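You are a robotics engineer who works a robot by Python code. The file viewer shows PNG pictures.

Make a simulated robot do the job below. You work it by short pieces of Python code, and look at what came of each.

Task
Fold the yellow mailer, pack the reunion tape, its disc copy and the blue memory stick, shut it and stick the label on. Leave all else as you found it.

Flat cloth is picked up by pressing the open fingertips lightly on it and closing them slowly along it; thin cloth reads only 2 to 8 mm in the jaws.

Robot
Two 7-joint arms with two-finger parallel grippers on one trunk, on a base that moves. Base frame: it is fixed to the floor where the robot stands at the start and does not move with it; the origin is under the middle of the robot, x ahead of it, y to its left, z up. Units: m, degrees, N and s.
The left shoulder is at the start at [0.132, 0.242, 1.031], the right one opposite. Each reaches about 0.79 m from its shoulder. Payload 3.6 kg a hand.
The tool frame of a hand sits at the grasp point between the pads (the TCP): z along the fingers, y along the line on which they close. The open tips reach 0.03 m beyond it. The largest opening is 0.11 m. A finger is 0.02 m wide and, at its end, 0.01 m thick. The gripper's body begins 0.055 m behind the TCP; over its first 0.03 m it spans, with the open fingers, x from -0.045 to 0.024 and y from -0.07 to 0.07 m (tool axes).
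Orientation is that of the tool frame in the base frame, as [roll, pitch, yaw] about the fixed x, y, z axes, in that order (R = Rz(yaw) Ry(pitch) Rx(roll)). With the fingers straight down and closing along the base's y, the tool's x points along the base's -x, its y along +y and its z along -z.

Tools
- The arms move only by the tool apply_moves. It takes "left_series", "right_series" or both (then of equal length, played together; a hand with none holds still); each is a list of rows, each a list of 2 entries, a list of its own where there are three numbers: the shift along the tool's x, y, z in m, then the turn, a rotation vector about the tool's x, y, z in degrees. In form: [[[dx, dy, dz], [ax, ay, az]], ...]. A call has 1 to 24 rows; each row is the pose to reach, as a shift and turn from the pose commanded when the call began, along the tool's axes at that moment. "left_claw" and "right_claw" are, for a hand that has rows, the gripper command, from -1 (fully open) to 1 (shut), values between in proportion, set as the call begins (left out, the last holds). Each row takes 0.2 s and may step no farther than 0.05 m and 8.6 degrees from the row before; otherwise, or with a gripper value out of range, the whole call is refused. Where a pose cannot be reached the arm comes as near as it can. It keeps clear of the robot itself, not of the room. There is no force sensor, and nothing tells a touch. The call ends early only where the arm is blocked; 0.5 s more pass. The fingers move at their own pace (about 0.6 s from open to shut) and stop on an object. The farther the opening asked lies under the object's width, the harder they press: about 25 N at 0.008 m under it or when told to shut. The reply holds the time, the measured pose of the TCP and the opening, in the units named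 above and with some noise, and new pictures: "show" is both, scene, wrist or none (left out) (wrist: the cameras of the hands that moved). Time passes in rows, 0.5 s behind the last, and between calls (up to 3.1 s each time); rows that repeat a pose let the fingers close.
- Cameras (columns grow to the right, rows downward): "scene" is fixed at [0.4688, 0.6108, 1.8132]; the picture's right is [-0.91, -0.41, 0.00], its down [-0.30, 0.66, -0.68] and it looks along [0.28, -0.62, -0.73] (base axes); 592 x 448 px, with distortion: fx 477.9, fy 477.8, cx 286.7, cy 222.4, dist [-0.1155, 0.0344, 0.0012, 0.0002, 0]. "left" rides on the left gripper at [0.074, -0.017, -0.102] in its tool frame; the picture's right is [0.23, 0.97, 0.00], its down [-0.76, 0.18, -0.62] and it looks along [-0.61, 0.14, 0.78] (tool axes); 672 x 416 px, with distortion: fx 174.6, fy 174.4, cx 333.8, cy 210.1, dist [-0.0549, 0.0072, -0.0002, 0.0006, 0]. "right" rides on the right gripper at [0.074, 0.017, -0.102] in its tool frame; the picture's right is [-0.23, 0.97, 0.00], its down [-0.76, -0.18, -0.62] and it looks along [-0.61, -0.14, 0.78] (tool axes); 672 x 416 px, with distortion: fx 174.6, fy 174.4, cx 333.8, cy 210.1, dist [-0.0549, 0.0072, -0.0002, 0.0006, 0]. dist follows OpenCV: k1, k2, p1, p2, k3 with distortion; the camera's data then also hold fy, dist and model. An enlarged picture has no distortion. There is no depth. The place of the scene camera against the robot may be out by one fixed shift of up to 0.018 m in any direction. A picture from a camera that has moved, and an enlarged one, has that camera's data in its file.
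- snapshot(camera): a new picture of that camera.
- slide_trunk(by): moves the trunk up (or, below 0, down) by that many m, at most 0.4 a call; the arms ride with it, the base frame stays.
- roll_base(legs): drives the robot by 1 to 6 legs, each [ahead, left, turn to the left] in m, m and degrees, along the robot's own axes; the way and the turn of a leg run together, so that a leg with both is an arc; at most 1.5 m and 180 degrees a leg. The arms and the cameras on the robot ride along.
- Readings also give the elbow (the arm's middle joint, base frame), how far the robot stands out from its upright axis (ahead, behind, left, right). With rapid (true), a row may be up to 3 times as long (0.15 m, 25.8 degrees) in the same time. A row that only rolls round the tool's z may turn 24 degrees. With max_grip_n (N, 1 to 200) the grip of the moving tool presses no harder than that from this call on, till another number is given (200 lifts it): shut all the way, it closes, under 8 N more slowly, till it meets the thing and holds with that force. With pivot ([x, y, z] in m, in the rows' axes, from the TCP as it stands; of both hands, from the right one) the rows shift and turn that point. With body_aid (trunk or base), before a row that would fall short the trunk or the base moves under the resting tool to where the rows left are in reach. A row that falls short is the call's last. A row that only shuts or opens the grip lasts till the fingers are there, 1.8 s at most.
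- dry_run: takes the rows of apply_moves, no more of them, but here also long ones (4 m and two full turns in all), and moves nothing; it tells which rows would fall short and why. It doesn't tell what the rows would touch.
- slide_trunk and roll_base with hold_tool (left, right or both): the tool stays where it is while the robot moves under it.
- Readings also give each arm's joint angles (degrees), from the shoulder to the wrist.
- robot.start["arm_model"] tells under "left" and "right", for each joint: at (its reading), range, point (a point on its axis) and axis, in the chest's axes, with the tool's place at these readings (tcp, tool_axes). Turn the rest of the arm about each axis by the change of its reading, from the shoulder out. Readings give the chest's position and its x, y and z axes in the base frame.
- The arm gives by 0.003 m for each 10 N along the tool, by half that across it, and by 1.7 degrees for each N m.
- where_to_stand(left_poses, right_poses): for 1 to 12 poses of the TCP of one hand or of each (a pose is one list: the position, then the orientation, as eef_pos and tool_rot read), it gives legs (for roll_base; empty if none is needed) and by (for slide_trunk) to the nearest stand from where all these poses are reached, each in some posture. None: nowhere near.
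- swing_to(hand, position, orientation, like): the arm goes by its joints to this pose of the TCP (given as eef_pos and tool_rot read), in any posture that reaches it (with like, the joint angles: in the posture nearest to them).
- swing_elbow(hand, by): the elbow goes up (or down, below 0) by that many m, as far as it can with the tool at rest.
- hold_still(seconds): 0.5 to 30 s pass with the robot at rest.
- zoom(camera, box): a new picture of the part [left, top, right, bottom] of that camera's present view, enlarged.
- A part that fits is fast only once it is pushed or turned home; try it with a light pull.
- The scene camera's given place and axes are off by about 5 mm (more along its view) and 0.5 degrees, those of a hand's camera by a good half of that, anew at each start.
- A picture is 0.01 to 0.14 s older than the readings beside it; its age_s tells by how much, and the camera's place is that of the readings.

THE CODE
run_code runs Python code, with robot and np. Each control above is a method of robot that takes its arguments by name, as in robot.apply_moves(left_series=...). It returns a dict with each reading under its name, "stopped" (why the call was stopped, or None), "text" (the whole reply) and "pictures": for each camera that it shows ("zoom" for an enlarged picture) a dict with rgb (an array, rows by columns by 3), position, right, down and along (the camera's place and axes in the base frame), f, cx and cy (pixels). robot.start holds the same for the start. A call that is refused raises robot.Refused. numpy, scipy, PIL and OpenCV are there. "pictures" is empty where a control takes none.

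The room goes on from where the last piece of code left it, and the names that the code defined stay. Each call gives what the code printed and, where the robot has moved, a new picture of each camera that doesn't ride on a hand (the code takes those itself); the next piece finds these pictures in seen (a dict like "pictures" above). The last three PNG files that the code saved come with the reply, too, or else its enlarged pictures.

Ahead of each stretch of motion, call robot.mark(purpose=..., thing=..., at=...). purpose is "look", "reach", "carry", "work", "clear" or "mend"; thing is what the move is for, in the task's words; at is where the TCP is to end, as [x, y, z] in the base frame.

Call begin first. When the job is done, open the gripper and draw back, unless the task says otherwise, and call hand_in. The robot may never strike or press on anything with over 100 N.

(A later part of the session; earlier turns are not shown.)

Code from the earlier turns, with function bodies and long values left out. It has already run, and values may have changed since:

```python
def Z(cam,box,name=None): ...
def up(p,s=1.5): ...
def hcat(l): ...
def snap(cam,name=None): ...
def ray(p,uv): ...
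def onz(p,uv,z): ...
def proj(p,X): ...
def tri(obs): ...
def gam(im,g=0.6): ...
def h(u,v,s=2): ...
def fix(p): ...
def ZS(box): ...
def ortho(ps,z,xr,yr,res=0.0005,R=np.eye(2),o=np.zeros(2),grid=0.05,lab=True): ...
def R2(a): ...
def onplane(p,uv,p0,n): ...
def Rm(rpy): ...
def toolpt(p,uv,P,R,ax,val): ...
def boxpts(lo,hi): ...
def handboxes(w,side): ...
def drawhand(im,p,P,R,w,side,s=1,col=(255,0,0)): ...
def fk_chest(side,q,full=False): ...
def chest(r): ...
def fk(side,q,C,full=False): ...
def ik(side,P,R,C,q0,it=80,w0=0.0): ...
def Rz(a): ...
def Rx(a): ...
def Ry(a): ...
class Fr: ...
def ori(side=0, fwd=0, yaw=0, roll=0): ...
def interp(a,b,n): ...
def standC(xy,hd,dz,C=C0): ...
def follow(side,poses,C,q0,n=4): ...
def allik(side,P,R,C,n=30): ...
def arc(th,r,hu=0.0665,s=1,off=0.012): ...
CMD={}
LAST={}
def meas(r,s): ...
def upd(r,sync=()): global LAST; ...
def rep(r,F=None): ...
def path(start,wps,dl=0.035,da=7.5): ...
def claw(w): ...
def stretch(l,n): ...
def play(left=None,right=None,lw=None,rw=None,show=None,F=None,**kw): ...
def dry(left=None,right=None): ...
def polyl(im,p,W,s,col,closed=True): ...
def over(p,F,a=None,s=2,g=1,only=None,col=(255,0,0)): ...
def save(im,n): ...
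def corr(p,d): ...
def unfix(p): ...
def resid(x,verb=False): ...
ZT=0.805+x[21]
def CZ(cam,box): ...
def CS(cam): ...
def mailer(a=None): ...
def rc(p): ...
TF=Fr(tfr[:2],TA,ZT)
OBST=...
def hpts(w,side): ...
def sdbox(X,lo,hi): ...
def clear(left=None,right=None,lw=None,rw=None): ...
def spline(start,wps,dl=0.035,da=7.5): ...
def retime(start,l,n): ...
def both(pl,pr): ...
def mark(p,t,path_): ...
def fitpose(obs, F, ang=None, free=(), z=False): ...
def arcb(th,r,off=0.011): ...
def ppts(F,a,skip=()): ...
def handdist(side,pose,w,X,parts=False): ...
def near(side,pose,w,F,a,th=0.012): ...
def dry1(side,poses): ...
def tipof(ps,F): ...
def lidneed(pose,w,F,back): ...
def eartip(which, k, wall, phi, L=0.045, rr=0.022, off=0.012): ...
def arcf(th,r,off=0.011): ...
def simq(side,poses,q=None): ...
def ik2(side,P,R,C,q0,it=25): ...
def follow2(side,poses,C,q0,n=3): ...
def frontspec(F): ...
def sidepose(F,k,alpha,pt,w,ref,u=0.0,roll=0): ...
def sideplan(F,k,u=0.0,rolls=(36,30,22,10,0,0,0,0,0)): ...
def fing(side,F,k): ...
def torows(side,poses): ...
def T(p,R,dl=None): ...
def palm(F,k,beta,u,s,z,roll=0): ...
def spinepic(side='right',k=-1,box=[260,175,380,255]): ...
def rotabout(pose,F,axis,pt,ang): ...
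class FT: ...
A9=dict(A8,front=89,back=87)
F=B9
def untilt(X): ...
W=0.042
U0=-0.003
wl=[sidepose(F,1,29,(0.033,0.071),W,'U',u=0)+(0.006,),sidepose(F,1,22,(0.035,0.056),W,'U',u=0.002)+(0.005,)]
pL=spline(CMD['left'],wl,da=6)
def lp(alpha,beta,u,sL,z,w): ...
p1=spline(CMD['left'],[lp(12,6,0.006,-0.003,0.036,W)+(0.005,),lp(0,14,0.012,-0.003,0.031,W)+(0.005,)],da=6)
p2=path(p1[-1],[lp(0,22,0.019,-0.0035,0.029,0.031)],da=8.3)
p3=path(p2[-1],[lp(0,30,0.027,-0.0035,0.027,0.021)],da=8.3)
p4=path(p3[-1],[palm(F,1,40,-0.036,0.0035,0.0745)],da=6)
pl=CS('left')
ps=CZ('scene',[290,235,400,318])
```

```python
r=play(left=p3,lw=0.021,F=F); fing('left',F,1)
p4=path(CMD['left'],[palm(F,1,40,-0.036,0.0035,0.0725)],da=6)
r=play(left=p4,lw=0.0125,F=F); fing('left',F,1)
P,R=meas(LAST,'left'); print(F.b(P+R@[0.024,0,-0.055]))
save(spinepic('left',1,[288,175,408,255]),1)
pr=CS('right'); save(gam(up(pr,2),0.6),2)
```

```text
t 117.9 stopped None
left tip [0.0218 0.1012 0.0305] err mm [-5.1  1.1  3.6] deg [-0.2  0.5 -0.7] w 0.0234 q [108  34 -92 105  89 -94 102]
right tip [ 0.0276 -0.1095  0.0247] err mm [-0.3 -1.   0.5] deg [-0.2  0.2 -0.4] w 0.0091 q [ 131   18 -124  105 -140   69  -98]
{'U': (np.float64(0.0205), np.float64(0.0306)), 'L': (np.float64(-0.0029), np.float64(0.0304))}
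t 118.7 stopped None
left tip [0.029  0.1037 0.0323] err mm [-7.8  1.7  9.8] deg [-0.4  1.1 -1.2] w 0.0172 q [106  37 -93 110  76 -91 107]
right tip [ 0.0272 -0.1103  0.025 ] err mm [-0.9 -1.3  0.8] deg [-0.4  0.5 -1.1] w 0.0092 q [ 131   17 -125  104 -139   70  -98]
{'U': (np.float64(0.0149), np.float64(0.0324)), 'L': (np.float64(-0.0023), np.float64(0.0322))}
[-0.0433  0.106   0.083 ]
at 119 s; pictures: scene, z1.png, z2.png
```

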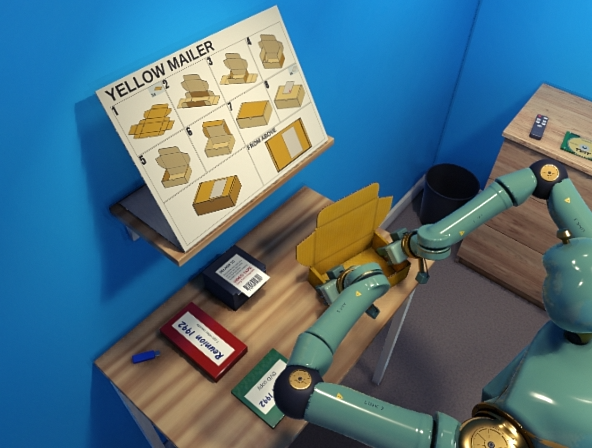

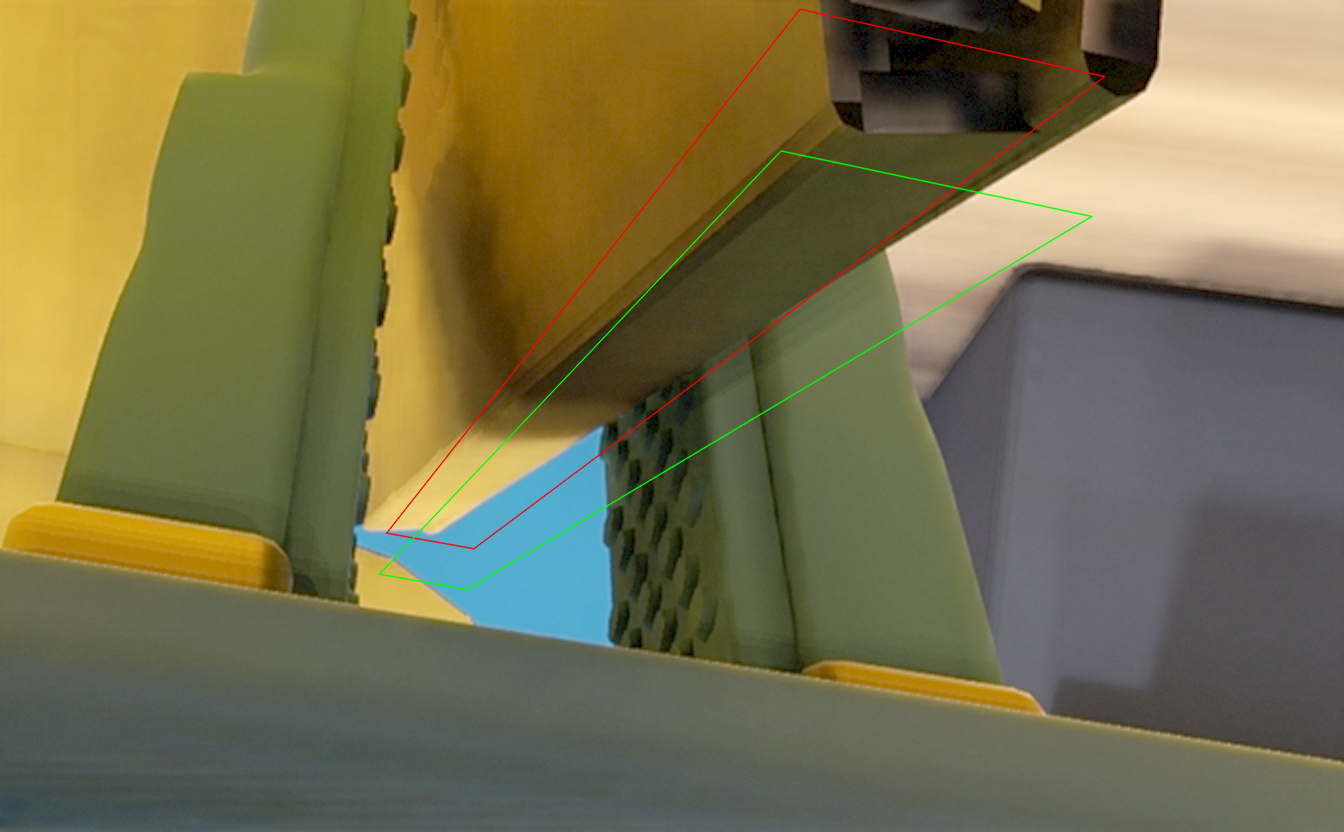

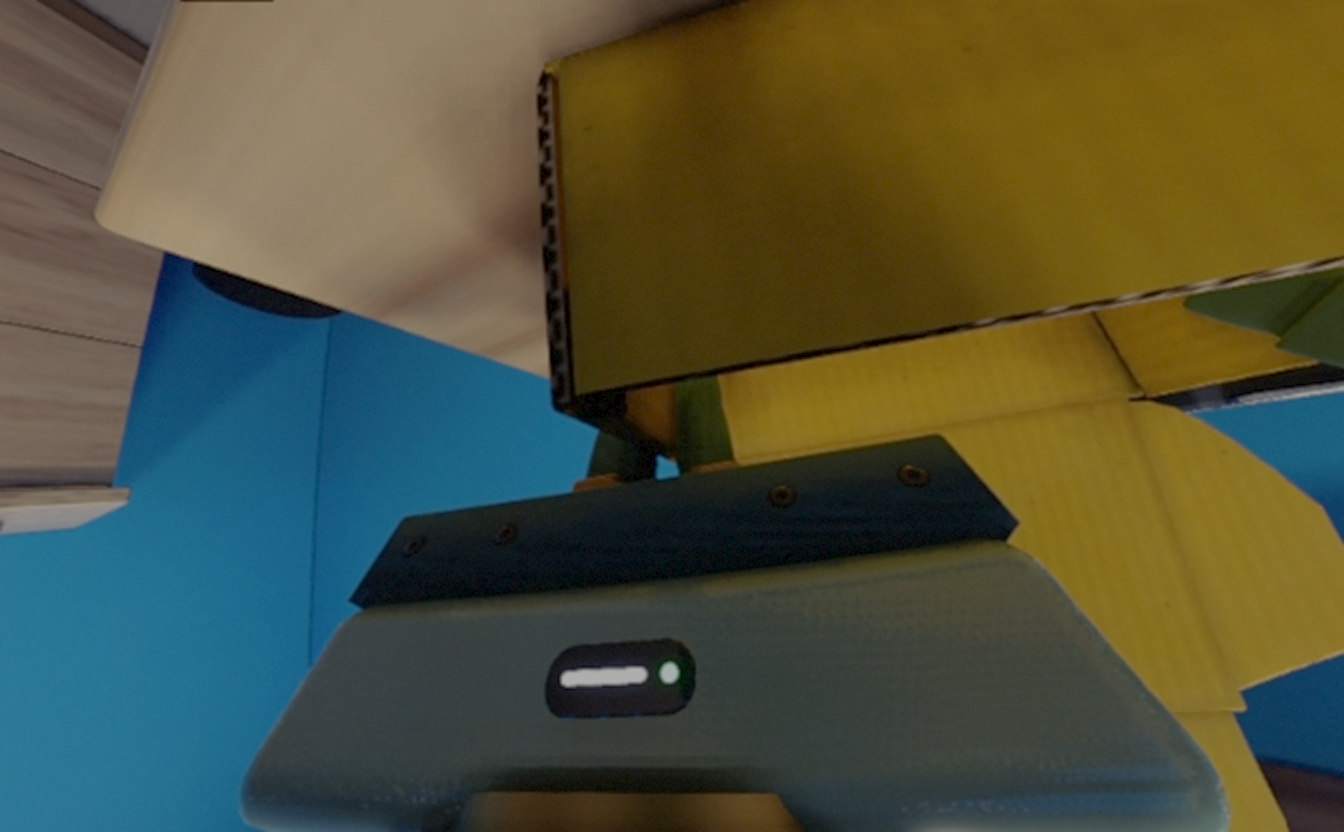

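```python
c=CMD['left']; pL=[(c[0]-0.007*c[1][:,2],c[1])]*3
r=play(left=pL,lw=0.003,F=F); fing('left',F,1)
P,R=meas(LAST,'left'); print(F.b(P+R@[0.024,0,-0.055]))
save(spinepic('left',1,[288,165,408,245]),1)
pl=CS('left'); save(gam(up(pl,2),0.8),2)
```

```text
t 119.7 stopped None
left tip [0.0301 0.1073 0.0329] err mm [-1.6  2.4  4.7] deg [-0.2 -0.  -1.4] w 0.0094 q [106  37 -93 111  75 -92 107]
right tip [ 0.0289 -0.1092  0.0254] err mm [ 1.1 -1.2  1.2] deg [-0.3  0.4 -0.8] w 0.0091 q [ 131   18 -125  105 -139   69  -98]
{'U': (np.float64(0.0074), np.float64(0.0329)), 'L': (np.float64(-0.002), np.float64(0.0329))}
[-0.043   0.1093  0.0825]
at 120 s; pictures: scene, z1.png, z2.png
```

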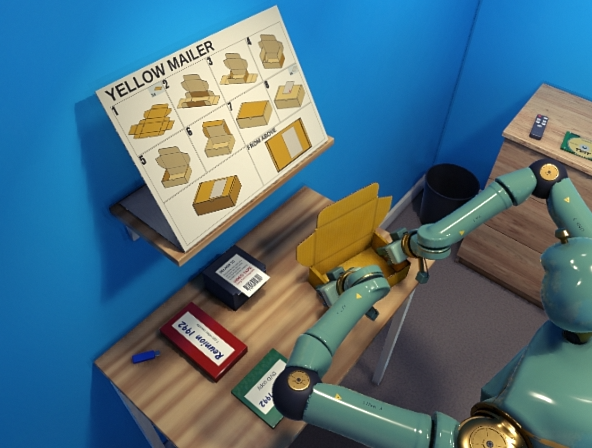

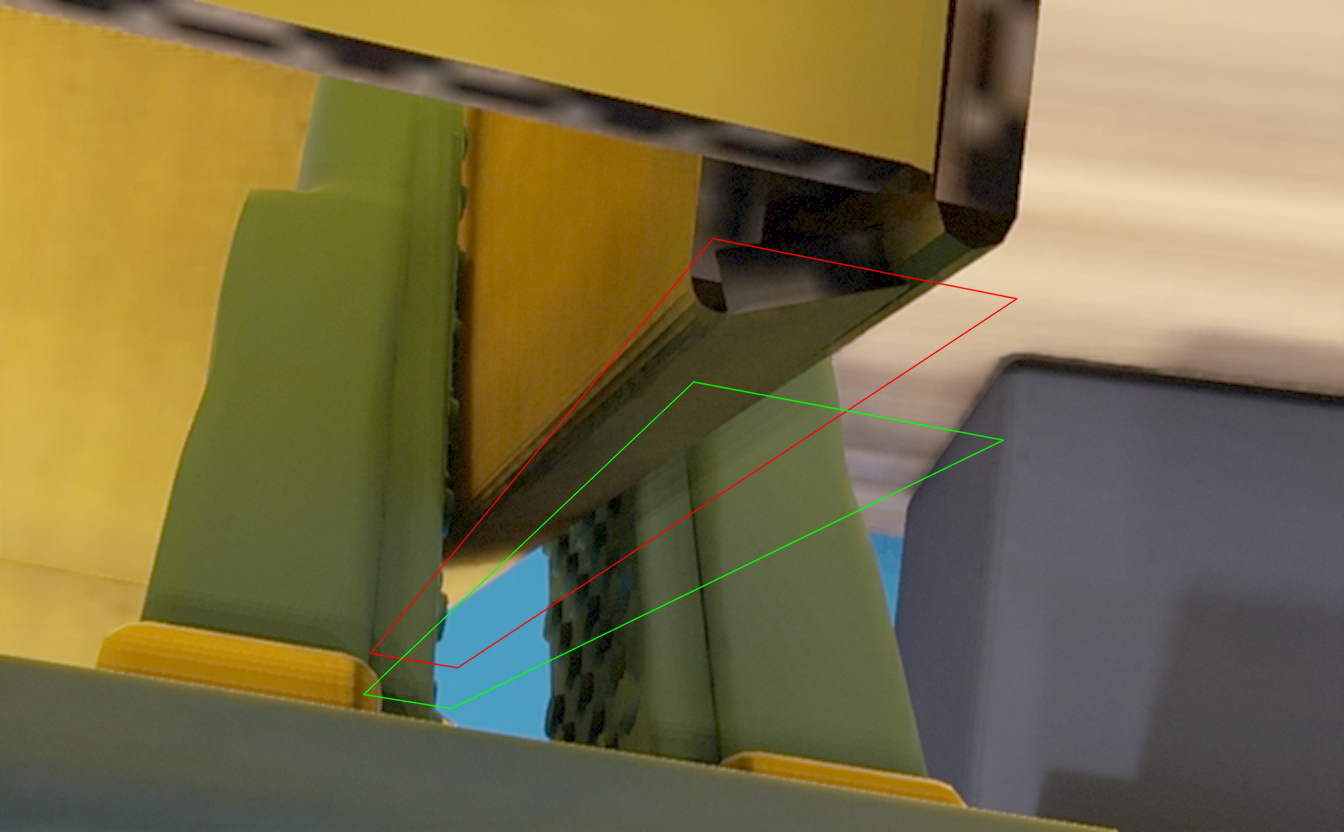

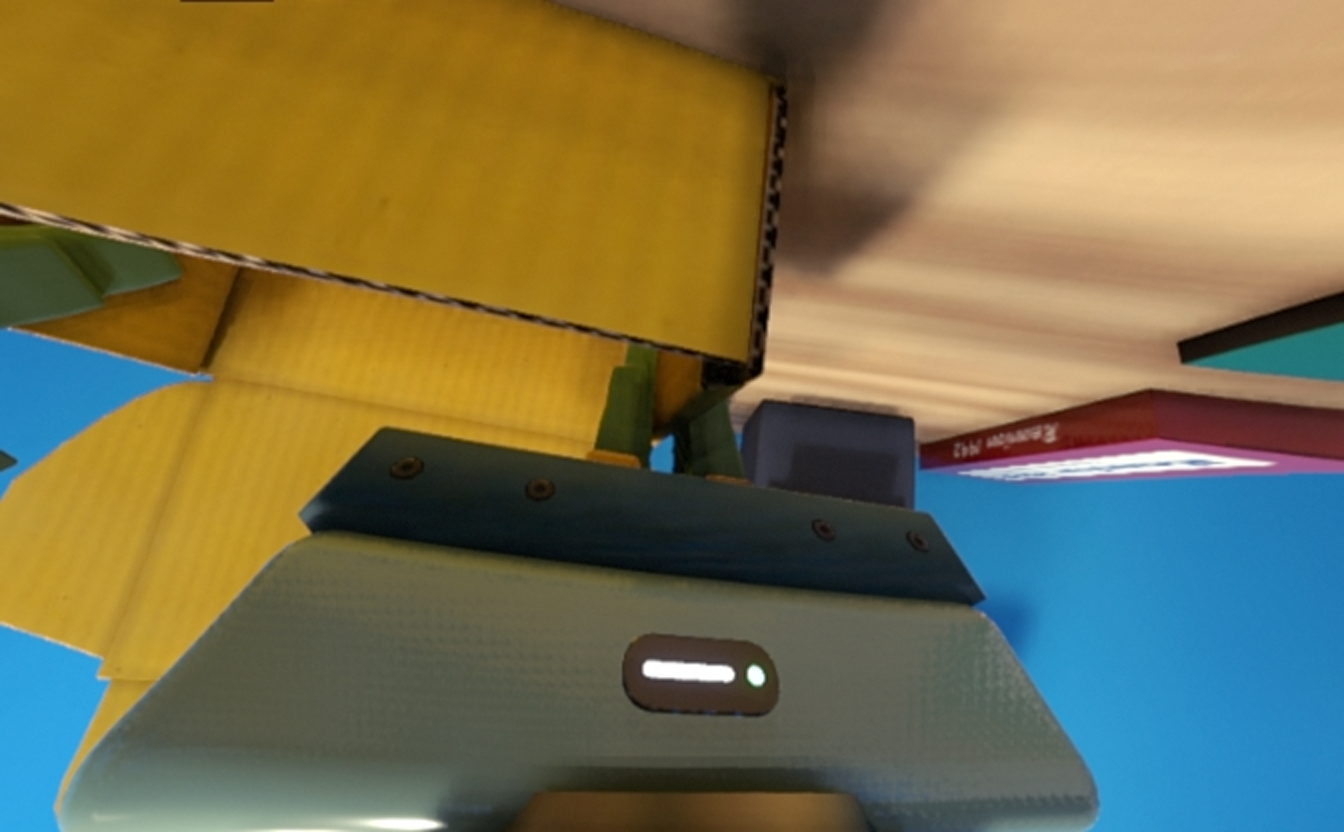

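```python
def palmL(z,s=0.002):
    P,R=palm(F,1,40,-0.038,s,z); c=F.w(np.array([-0.01,0.108,0.05])); Q=Rz(-1.0); return (c+Q@(P-c),Q@R)
pL=path(CMD['left'],[palmL(0.0590)+(0.0035,)])
r=play(left=pL,lw=0.0085,F=F); fing('left',F,1)
P,R=meas(LAST,'left'); print(F.b(P+R@[0.024,0,-0.055]))
save(spinepic('left',1,[288,175,408,255]),1)
```

```text
t 121.4 stopped None
left tip [0.0322 0.1056 0.0152] err mm [-3.  -0.1  6.1] deg [ 0.4  0.5 -0.6] w 0.0097 q [104  37 -93 110  73 -90 106]
right tip [ 0.0277 -0.109   0.025 ] err mm [ 0.1 -0.5  0.8] deg [-0.3  0.4 -0.8] w 0.0091 q [ 131   18 -125  105 -139   69  -98]
{'U': (np.float64(0.0093), np.float64(0.0152)), 'L': (np.float64(-0.0004), np.float64(0.0152))}
[-0.0403  0.1075  0.0656]
at 121 s; pictures: scene, z1.png
```

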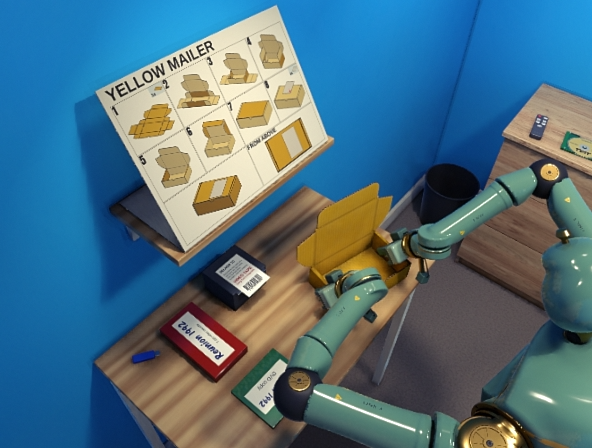

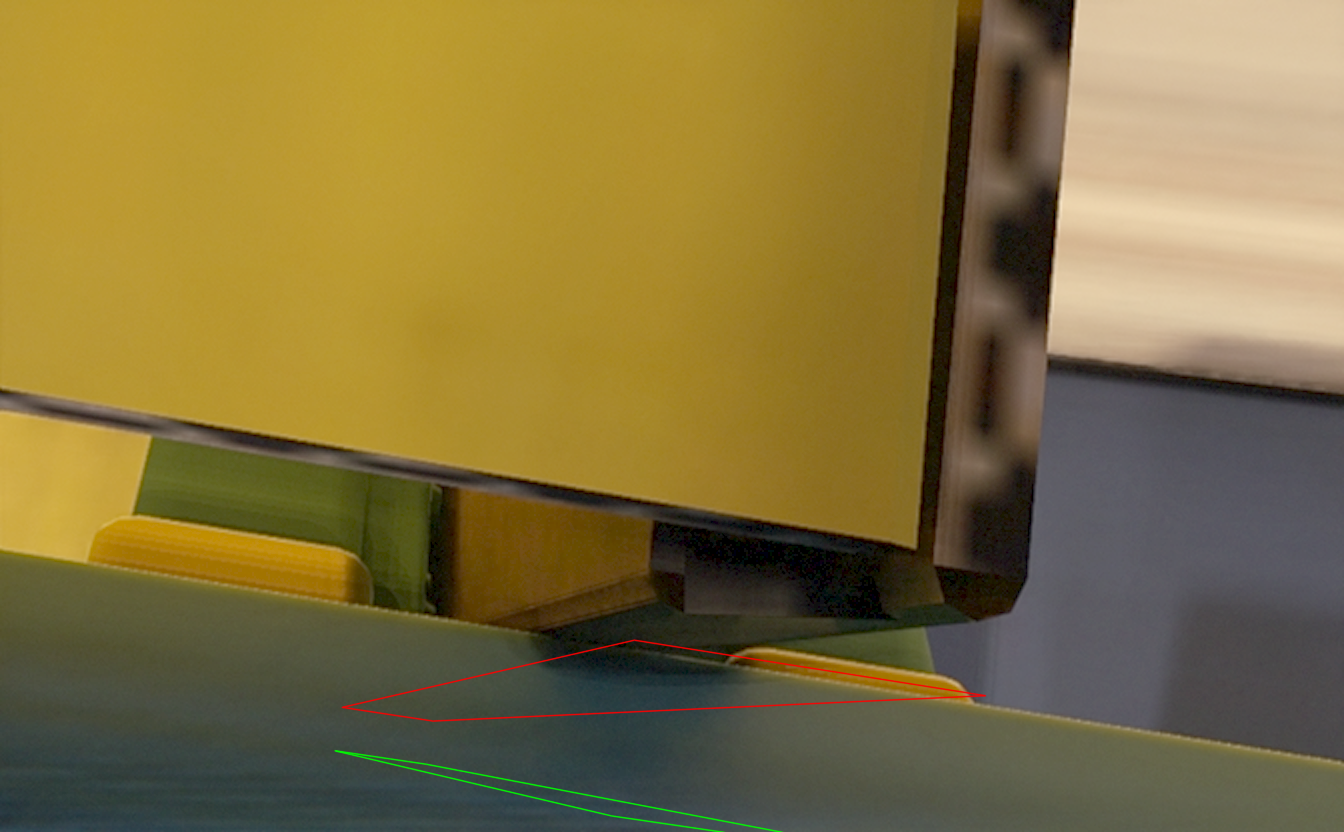

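```python
pL=path(CMD['left'],[palmL(0.080)+(0.008,)])
mark('clear','yellow mailer: left side wall',pL)
r=play(left=pL,lw=0.03,F=F)
save(spinepic('left',1,[288,165,408,245]),1)
ps=CS('scene'); save(up(ps,2),2); pl=CS('left'); save(gam(up(pl,2),0.8),3)
```

```text
t 122.5 stopped None
left tip [0.0319 0.1073 0.0297] err mm [-2.6  1.5 -0.4] deg [ 0.3  0.3 -0.2] w 0.0298 q [106  37 -93 110  75 -92 107]
right tip [ 0.0278 -0.1078  0.0249] err mm [0.6 0.3 0.7] deg [-0.4  0.3 -0. ] w 0.0091 q [ 131   18 -125  105 -139   69  -98]
at 122 s; pictures: scene, z1.png, z2.png, z3.png
```

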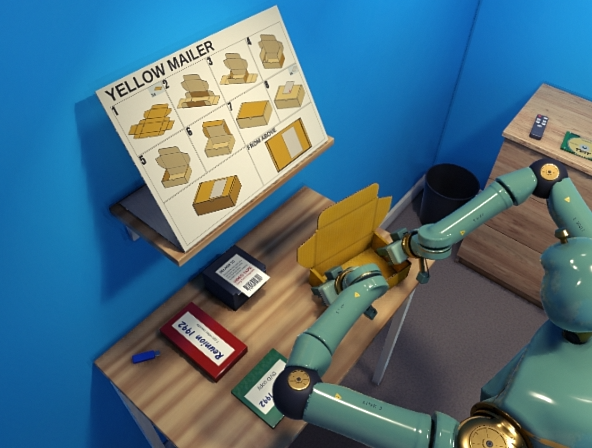

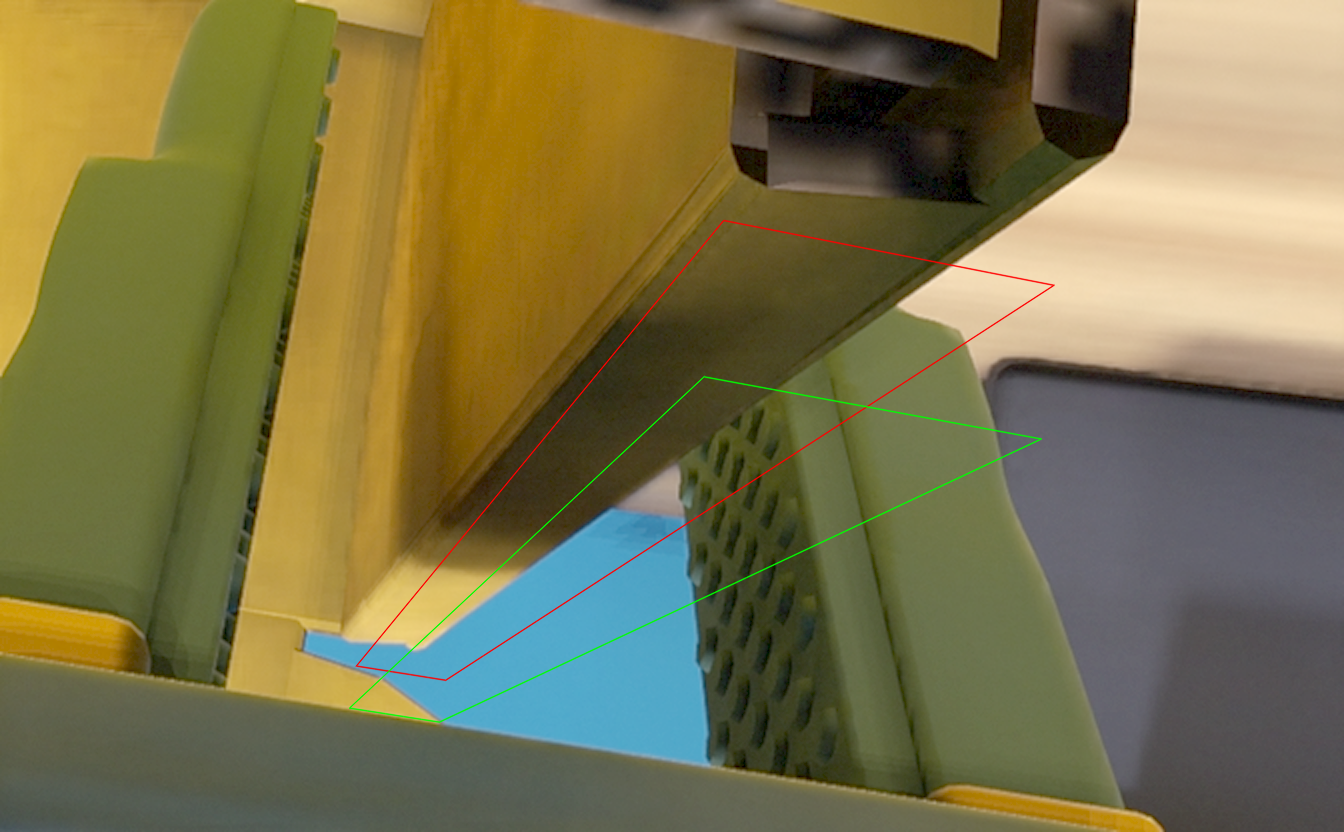

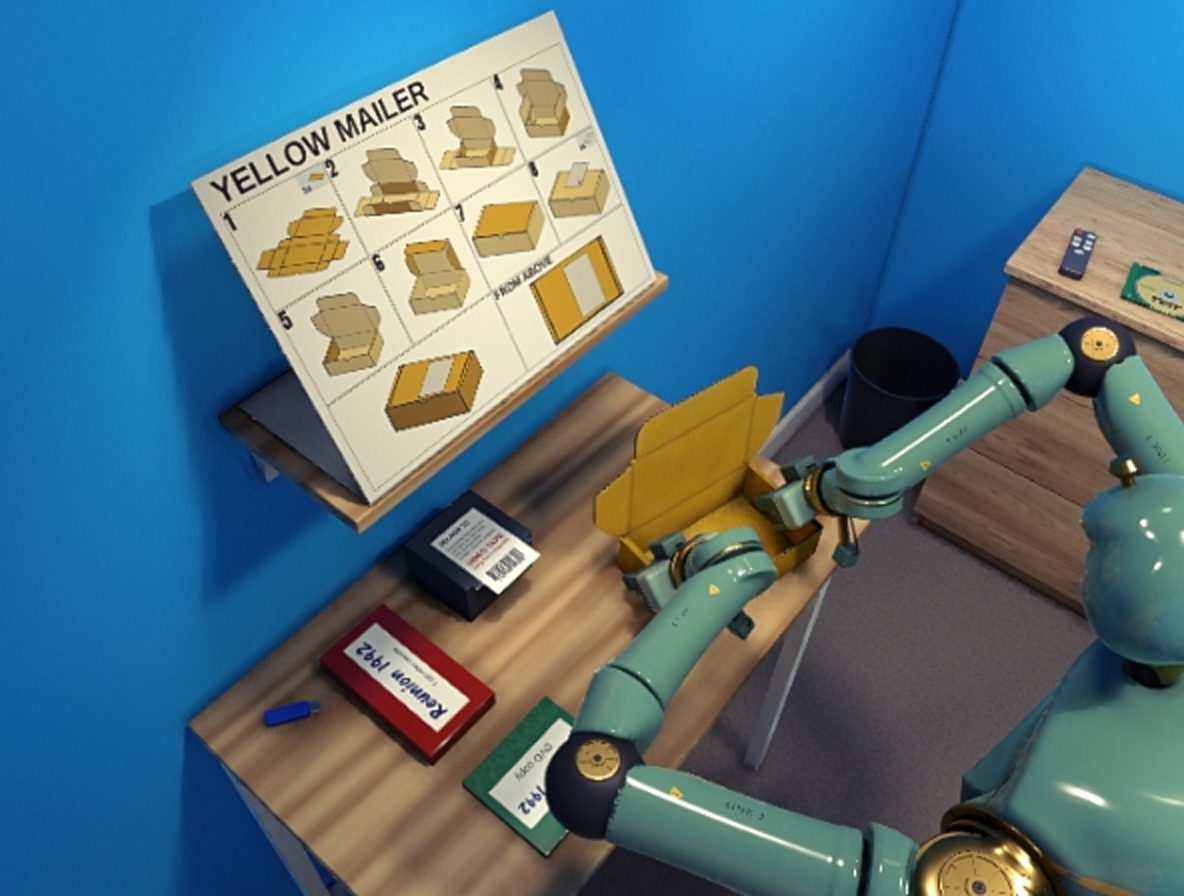

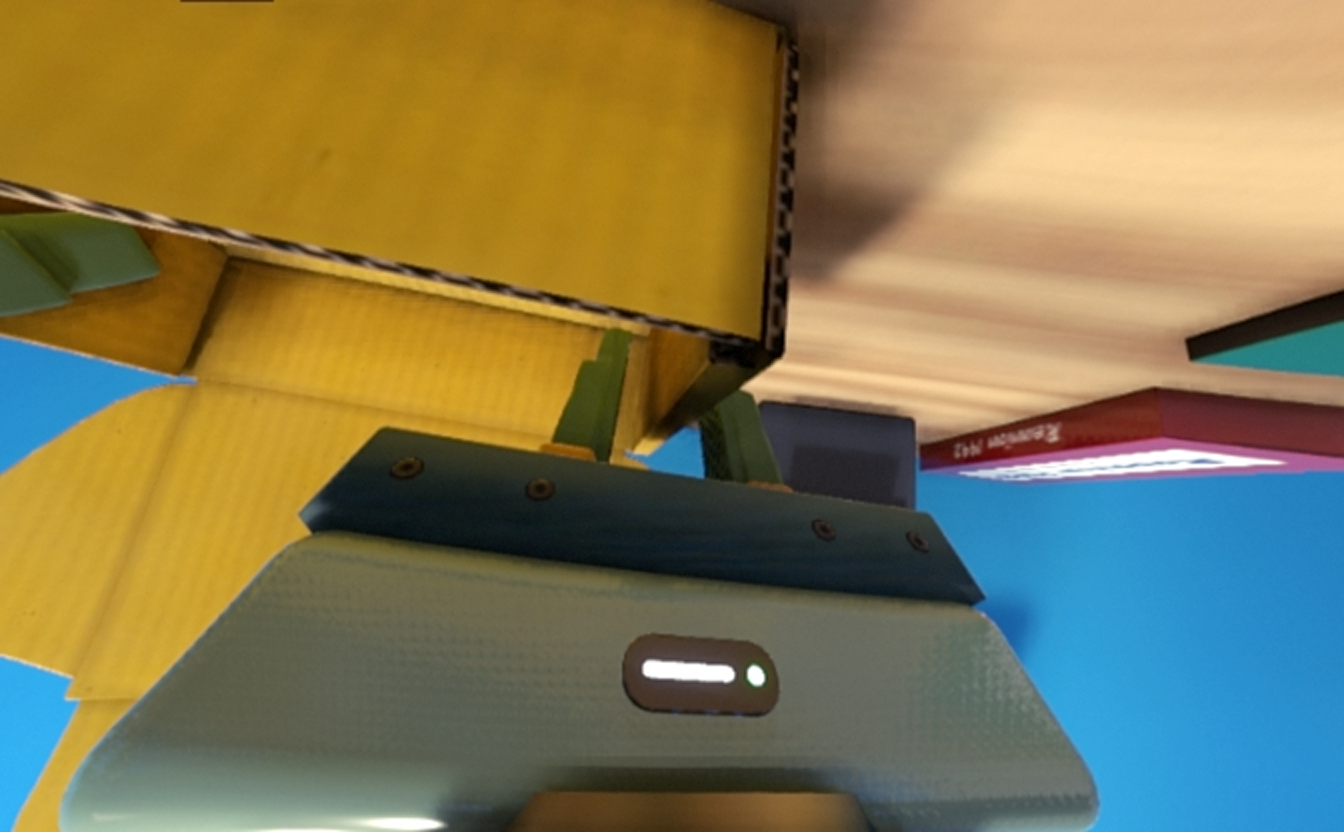

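```python
pt=CZ('scene',[150,292,260,388]); pd=CZ('scene',[222,340,322,440]); pk=CZ('scene',[120,338,172,378])
save(up(pt,2),1); save(up(pd,2),2); save(up(pk,2),3)
print(OBST['tape'][1:],OBST['disc'][1:], OBST['shelf'][1:])
```

```text
([0.215, 0.54, 0], [0.415, 0.66, 0.027]) ([0.045, 0.505, 0], [0.175, 0.655, 0.012]) ([0.273, 0.147, 0.335], [0.48, 0.616, 0.7])
at 122 s; pictures: z1.png, z2.png, z3.png
```

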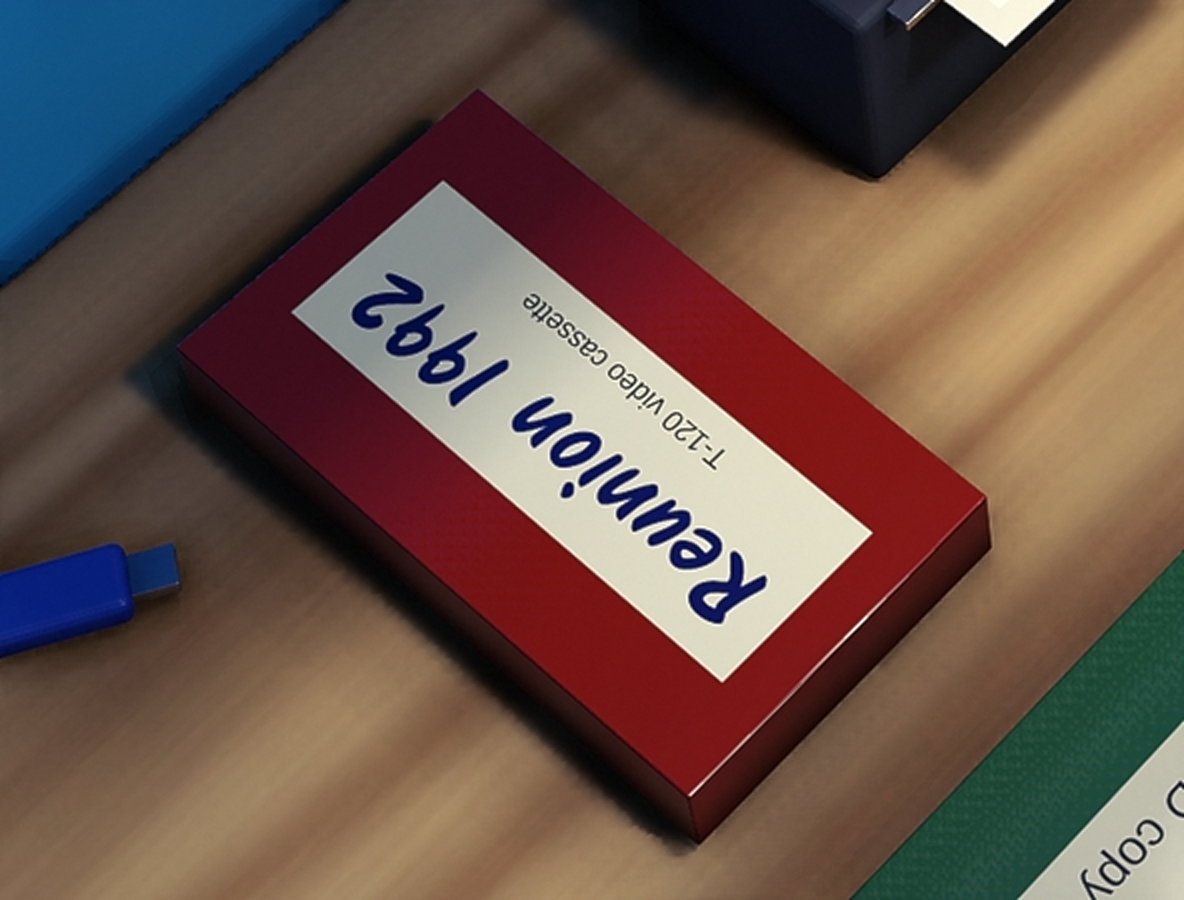

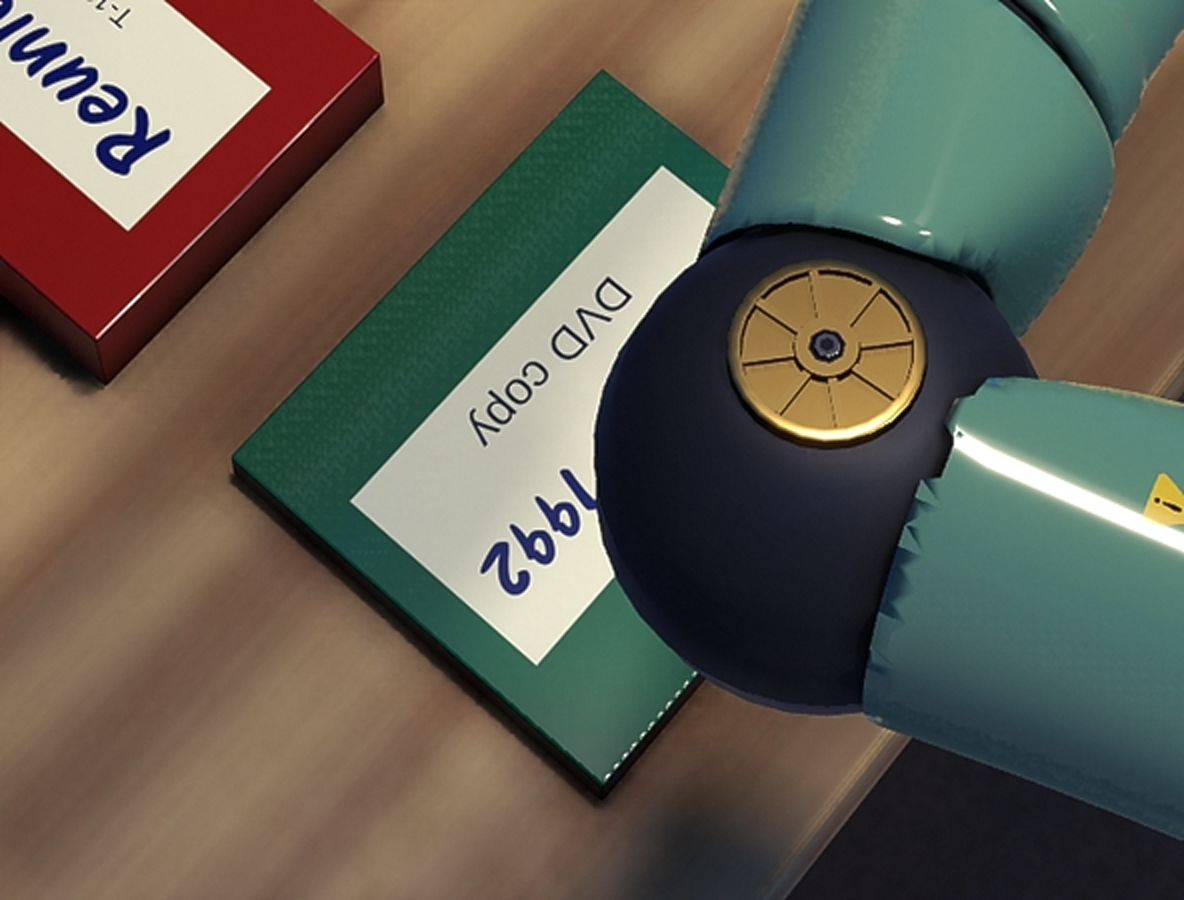

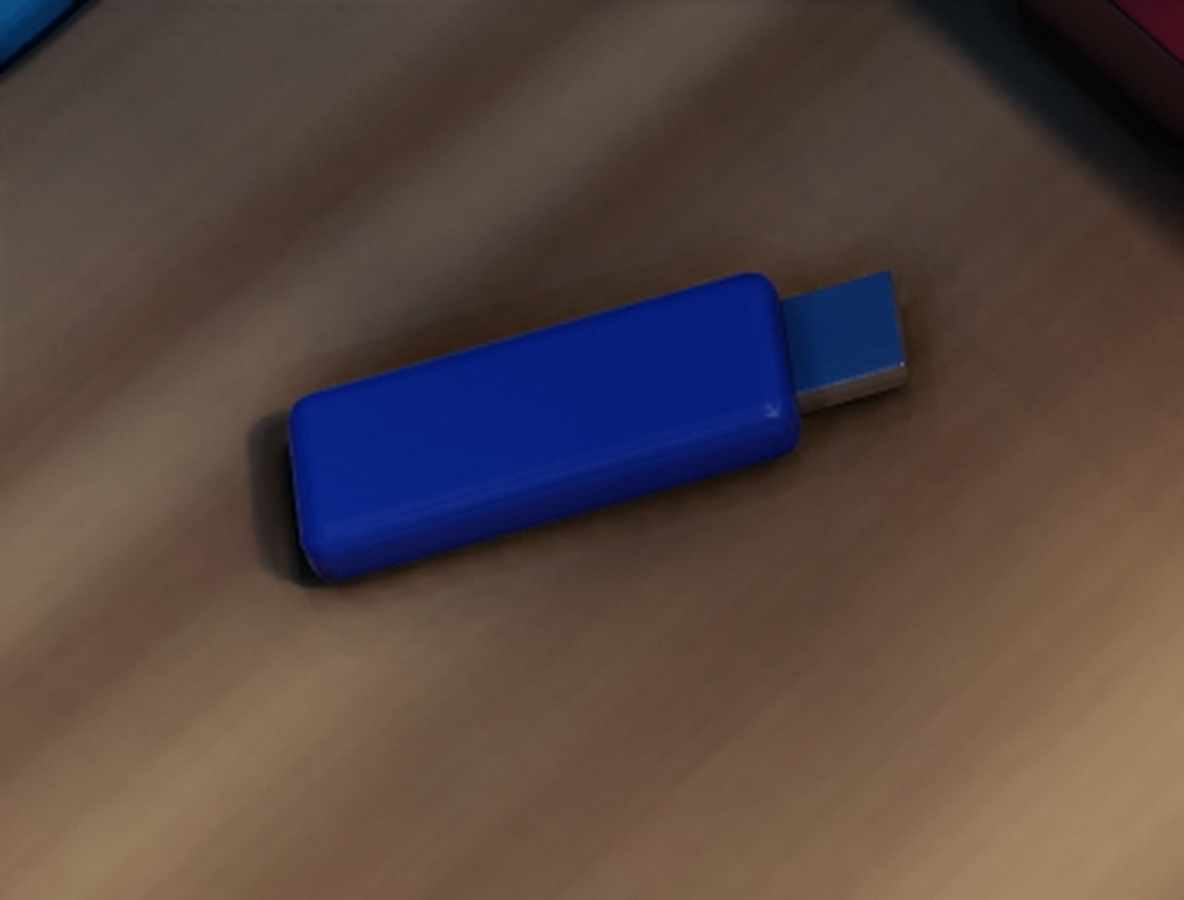

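```python
def oz(p,uv,z): return np.ravel(onz(p,h(*uv),ZT+z))
b1=oz(pt,(699,844),0); b2=oz(pt,(991,546),0)
for z in (0.022,0.025,0.028): print(z,(oz(pt,(691,796),z)-b1).round(4),(oz(pt,(986,496),z)-b2).round(4))
TP=np.array([oz(pt,q,0.025) for q in ((691,796),(986,496),(479,89),(178,347))]); print(TP.round(4), np.linalg.norm(np.roll(TP,-1,0)-TP,axis=1).round(4))
ax=(TP[2]-TP[1]+TP[3]-TP[0]); TAPE=Fr(TP.mean(0)[:2],np.degrees(np.arctan2(ax[1],ax[0])),ZT); print(TAPE.o,TAPE.a,TF.b(TP).round(3))
for z in (0.008,0.010,0.012): print(z,(oz(pd,(232,457),z)-oz(pd,(233,476),0)).round(4),(oz(pd,(602,785),z)-oz(pd,(602,800),0)).round(4))
DP=np.array([oz(pd,q,0.010) for q in ((603,69),(232,457),(602,785))]); print(DP.round(4),np.linalg.norm(np.diff(DP,axis=0),axis=1).round(4))
ax=DP[1]-DP[0]; DISC=Fr(((DP[0]+DP[2])/2)[:2],np.degrees(np.arctan2(ax[1],ax[0]))-90,ZT); print(DISC.o,DISC.a,TF.b(DP).round(3))
KP=np.array([oz(pk,q,0.008) for q in ((290,398),(770,268),(797,418),(308,550))]); print(KP.round(4),np.linalg.norm(np.roll(KP,-1,0)-KP,axis=1).round(4))
ax=KP[0]-KP[1]+KP[3]-KP[2]; STK=Fr(KP.mean(0)[:2],np.degrees(np.arctan2(ax[1],ax[0])),ZT); print(STK.o,STK.a,TF.b(KP).round(3))
# cross-check with the left hand camera
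im=gam(up(pl,2),0.8).copy(); polyl(im,pl,TP,2,(0,255,0)); polyl(im,pl,TP-[0,0,0.025],2,(0,255,0)); polyl(im,pl,DP,2,(255,0,0)); save(im[300:560,860:1344].repeat(2,0).repeat(2,1),1)
```

```text
0.022 [ 0.0007 -0.002   0.022 ] [ 0.0011 -0.0019  0.022 ]
0.025 [-0.0003 -0.0009  0.025 ] [ 0.0002 -0.0006  0.025 ]
0.028 [-0.0013  0.0002  0.028 ] [-0.0008  0.0008  0.028 ]
[[0.7989 0.2618 0.8238]
 [0.7725 0.1611 0.8238]
 [0.9561 0.112  0.8238]
 [0.9833 0.213  0.8238]] [0.1041 0.1901 0.1046 0.1907]
[0.8777 0.187  0.7988] -14.890795754319617 [[0.206 0.641 0.025]
 [0.206 0.537 0.025]
 [0.396 0.537 0.025]
 [0.396 0.642 0.025]]
0.008 [ 0.0004 -0.0015  0.008 ] [ 0.0002 -0.0007  0.008 ]
0.01 [-0.0002 -0.0008  0.01  ] [-0.0002 -0.      0.01  ]
0.012 [-0.0008 -0.0001  0.012 ] [-0.0005  0.0006  0.012 ]
[[0.7202 0.1327 0.8088]
 [0.7573 0.269  0.8088]
 [0.6373 0.3015 0.8088]] [0.1413 0.1243]
[0.6788 0.2171 0.7988] -15.2334244728833 [[0.163 0.496 0.01 ]
 [0.164 0.637 0.01 ]
 [0.039 0.638 0.01 ]]
[[1.0094 0.2938 0.8068]
 [0.9717 0.2591 0.8068]
 [0.9584 0.2724 0.8068]
 [0.9966 0.3072 0.8068]] [0.0513 0.0188 0.0516 0.0186]
[0.984  0.2831 0.7988] 42.51496185297235 [[0.401 0.727 0.008]
 [0.373 0.683 0.008]
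 [0.357 0.693 0.008]
 [0.385 0.736 0.008]]
at 122 s; pictures: z1.png
```

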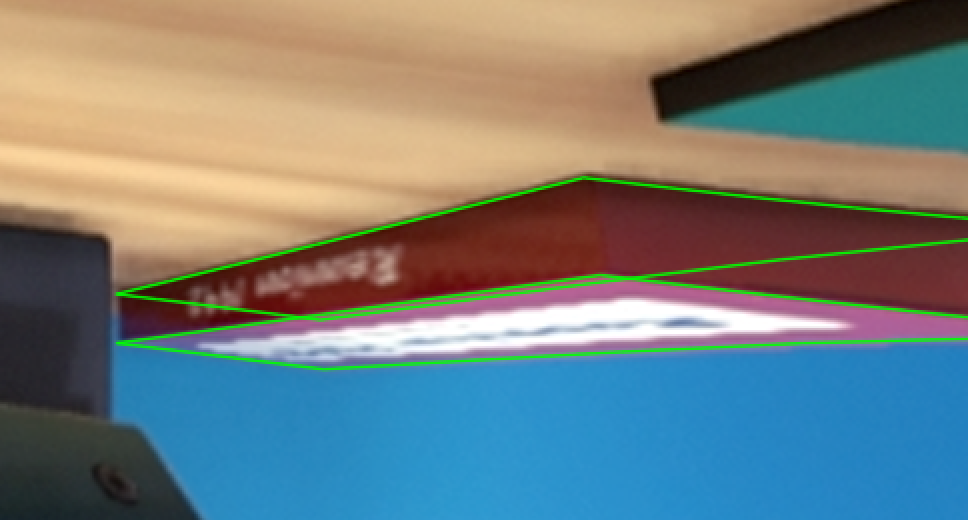

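```python
p=CZ('left',[250,155,350,245]); P,R=meas(LAST,'left'); w=LAST['left_width']
im=gam(up(p,2),0.6).copy()
def toolpoly(pts): return np.array(pts)@R.T+P
for th,c in ((0.010,(255,0,0)),(0.015,(0,255,0))):
    polyl(im,p,toolpoly([[0.01,-w/2,-0.055],[0.01,-w/2,0.03],[0.01,-w/2-th,0.03],[0.01,-w/2-th,-0.055]]),2,c)
save(im,1)
pr=CS('right'); save(gam(up(pr,2),0.6),2)
```

```text
at 122 s; pictures: z1.png, z2.png
```

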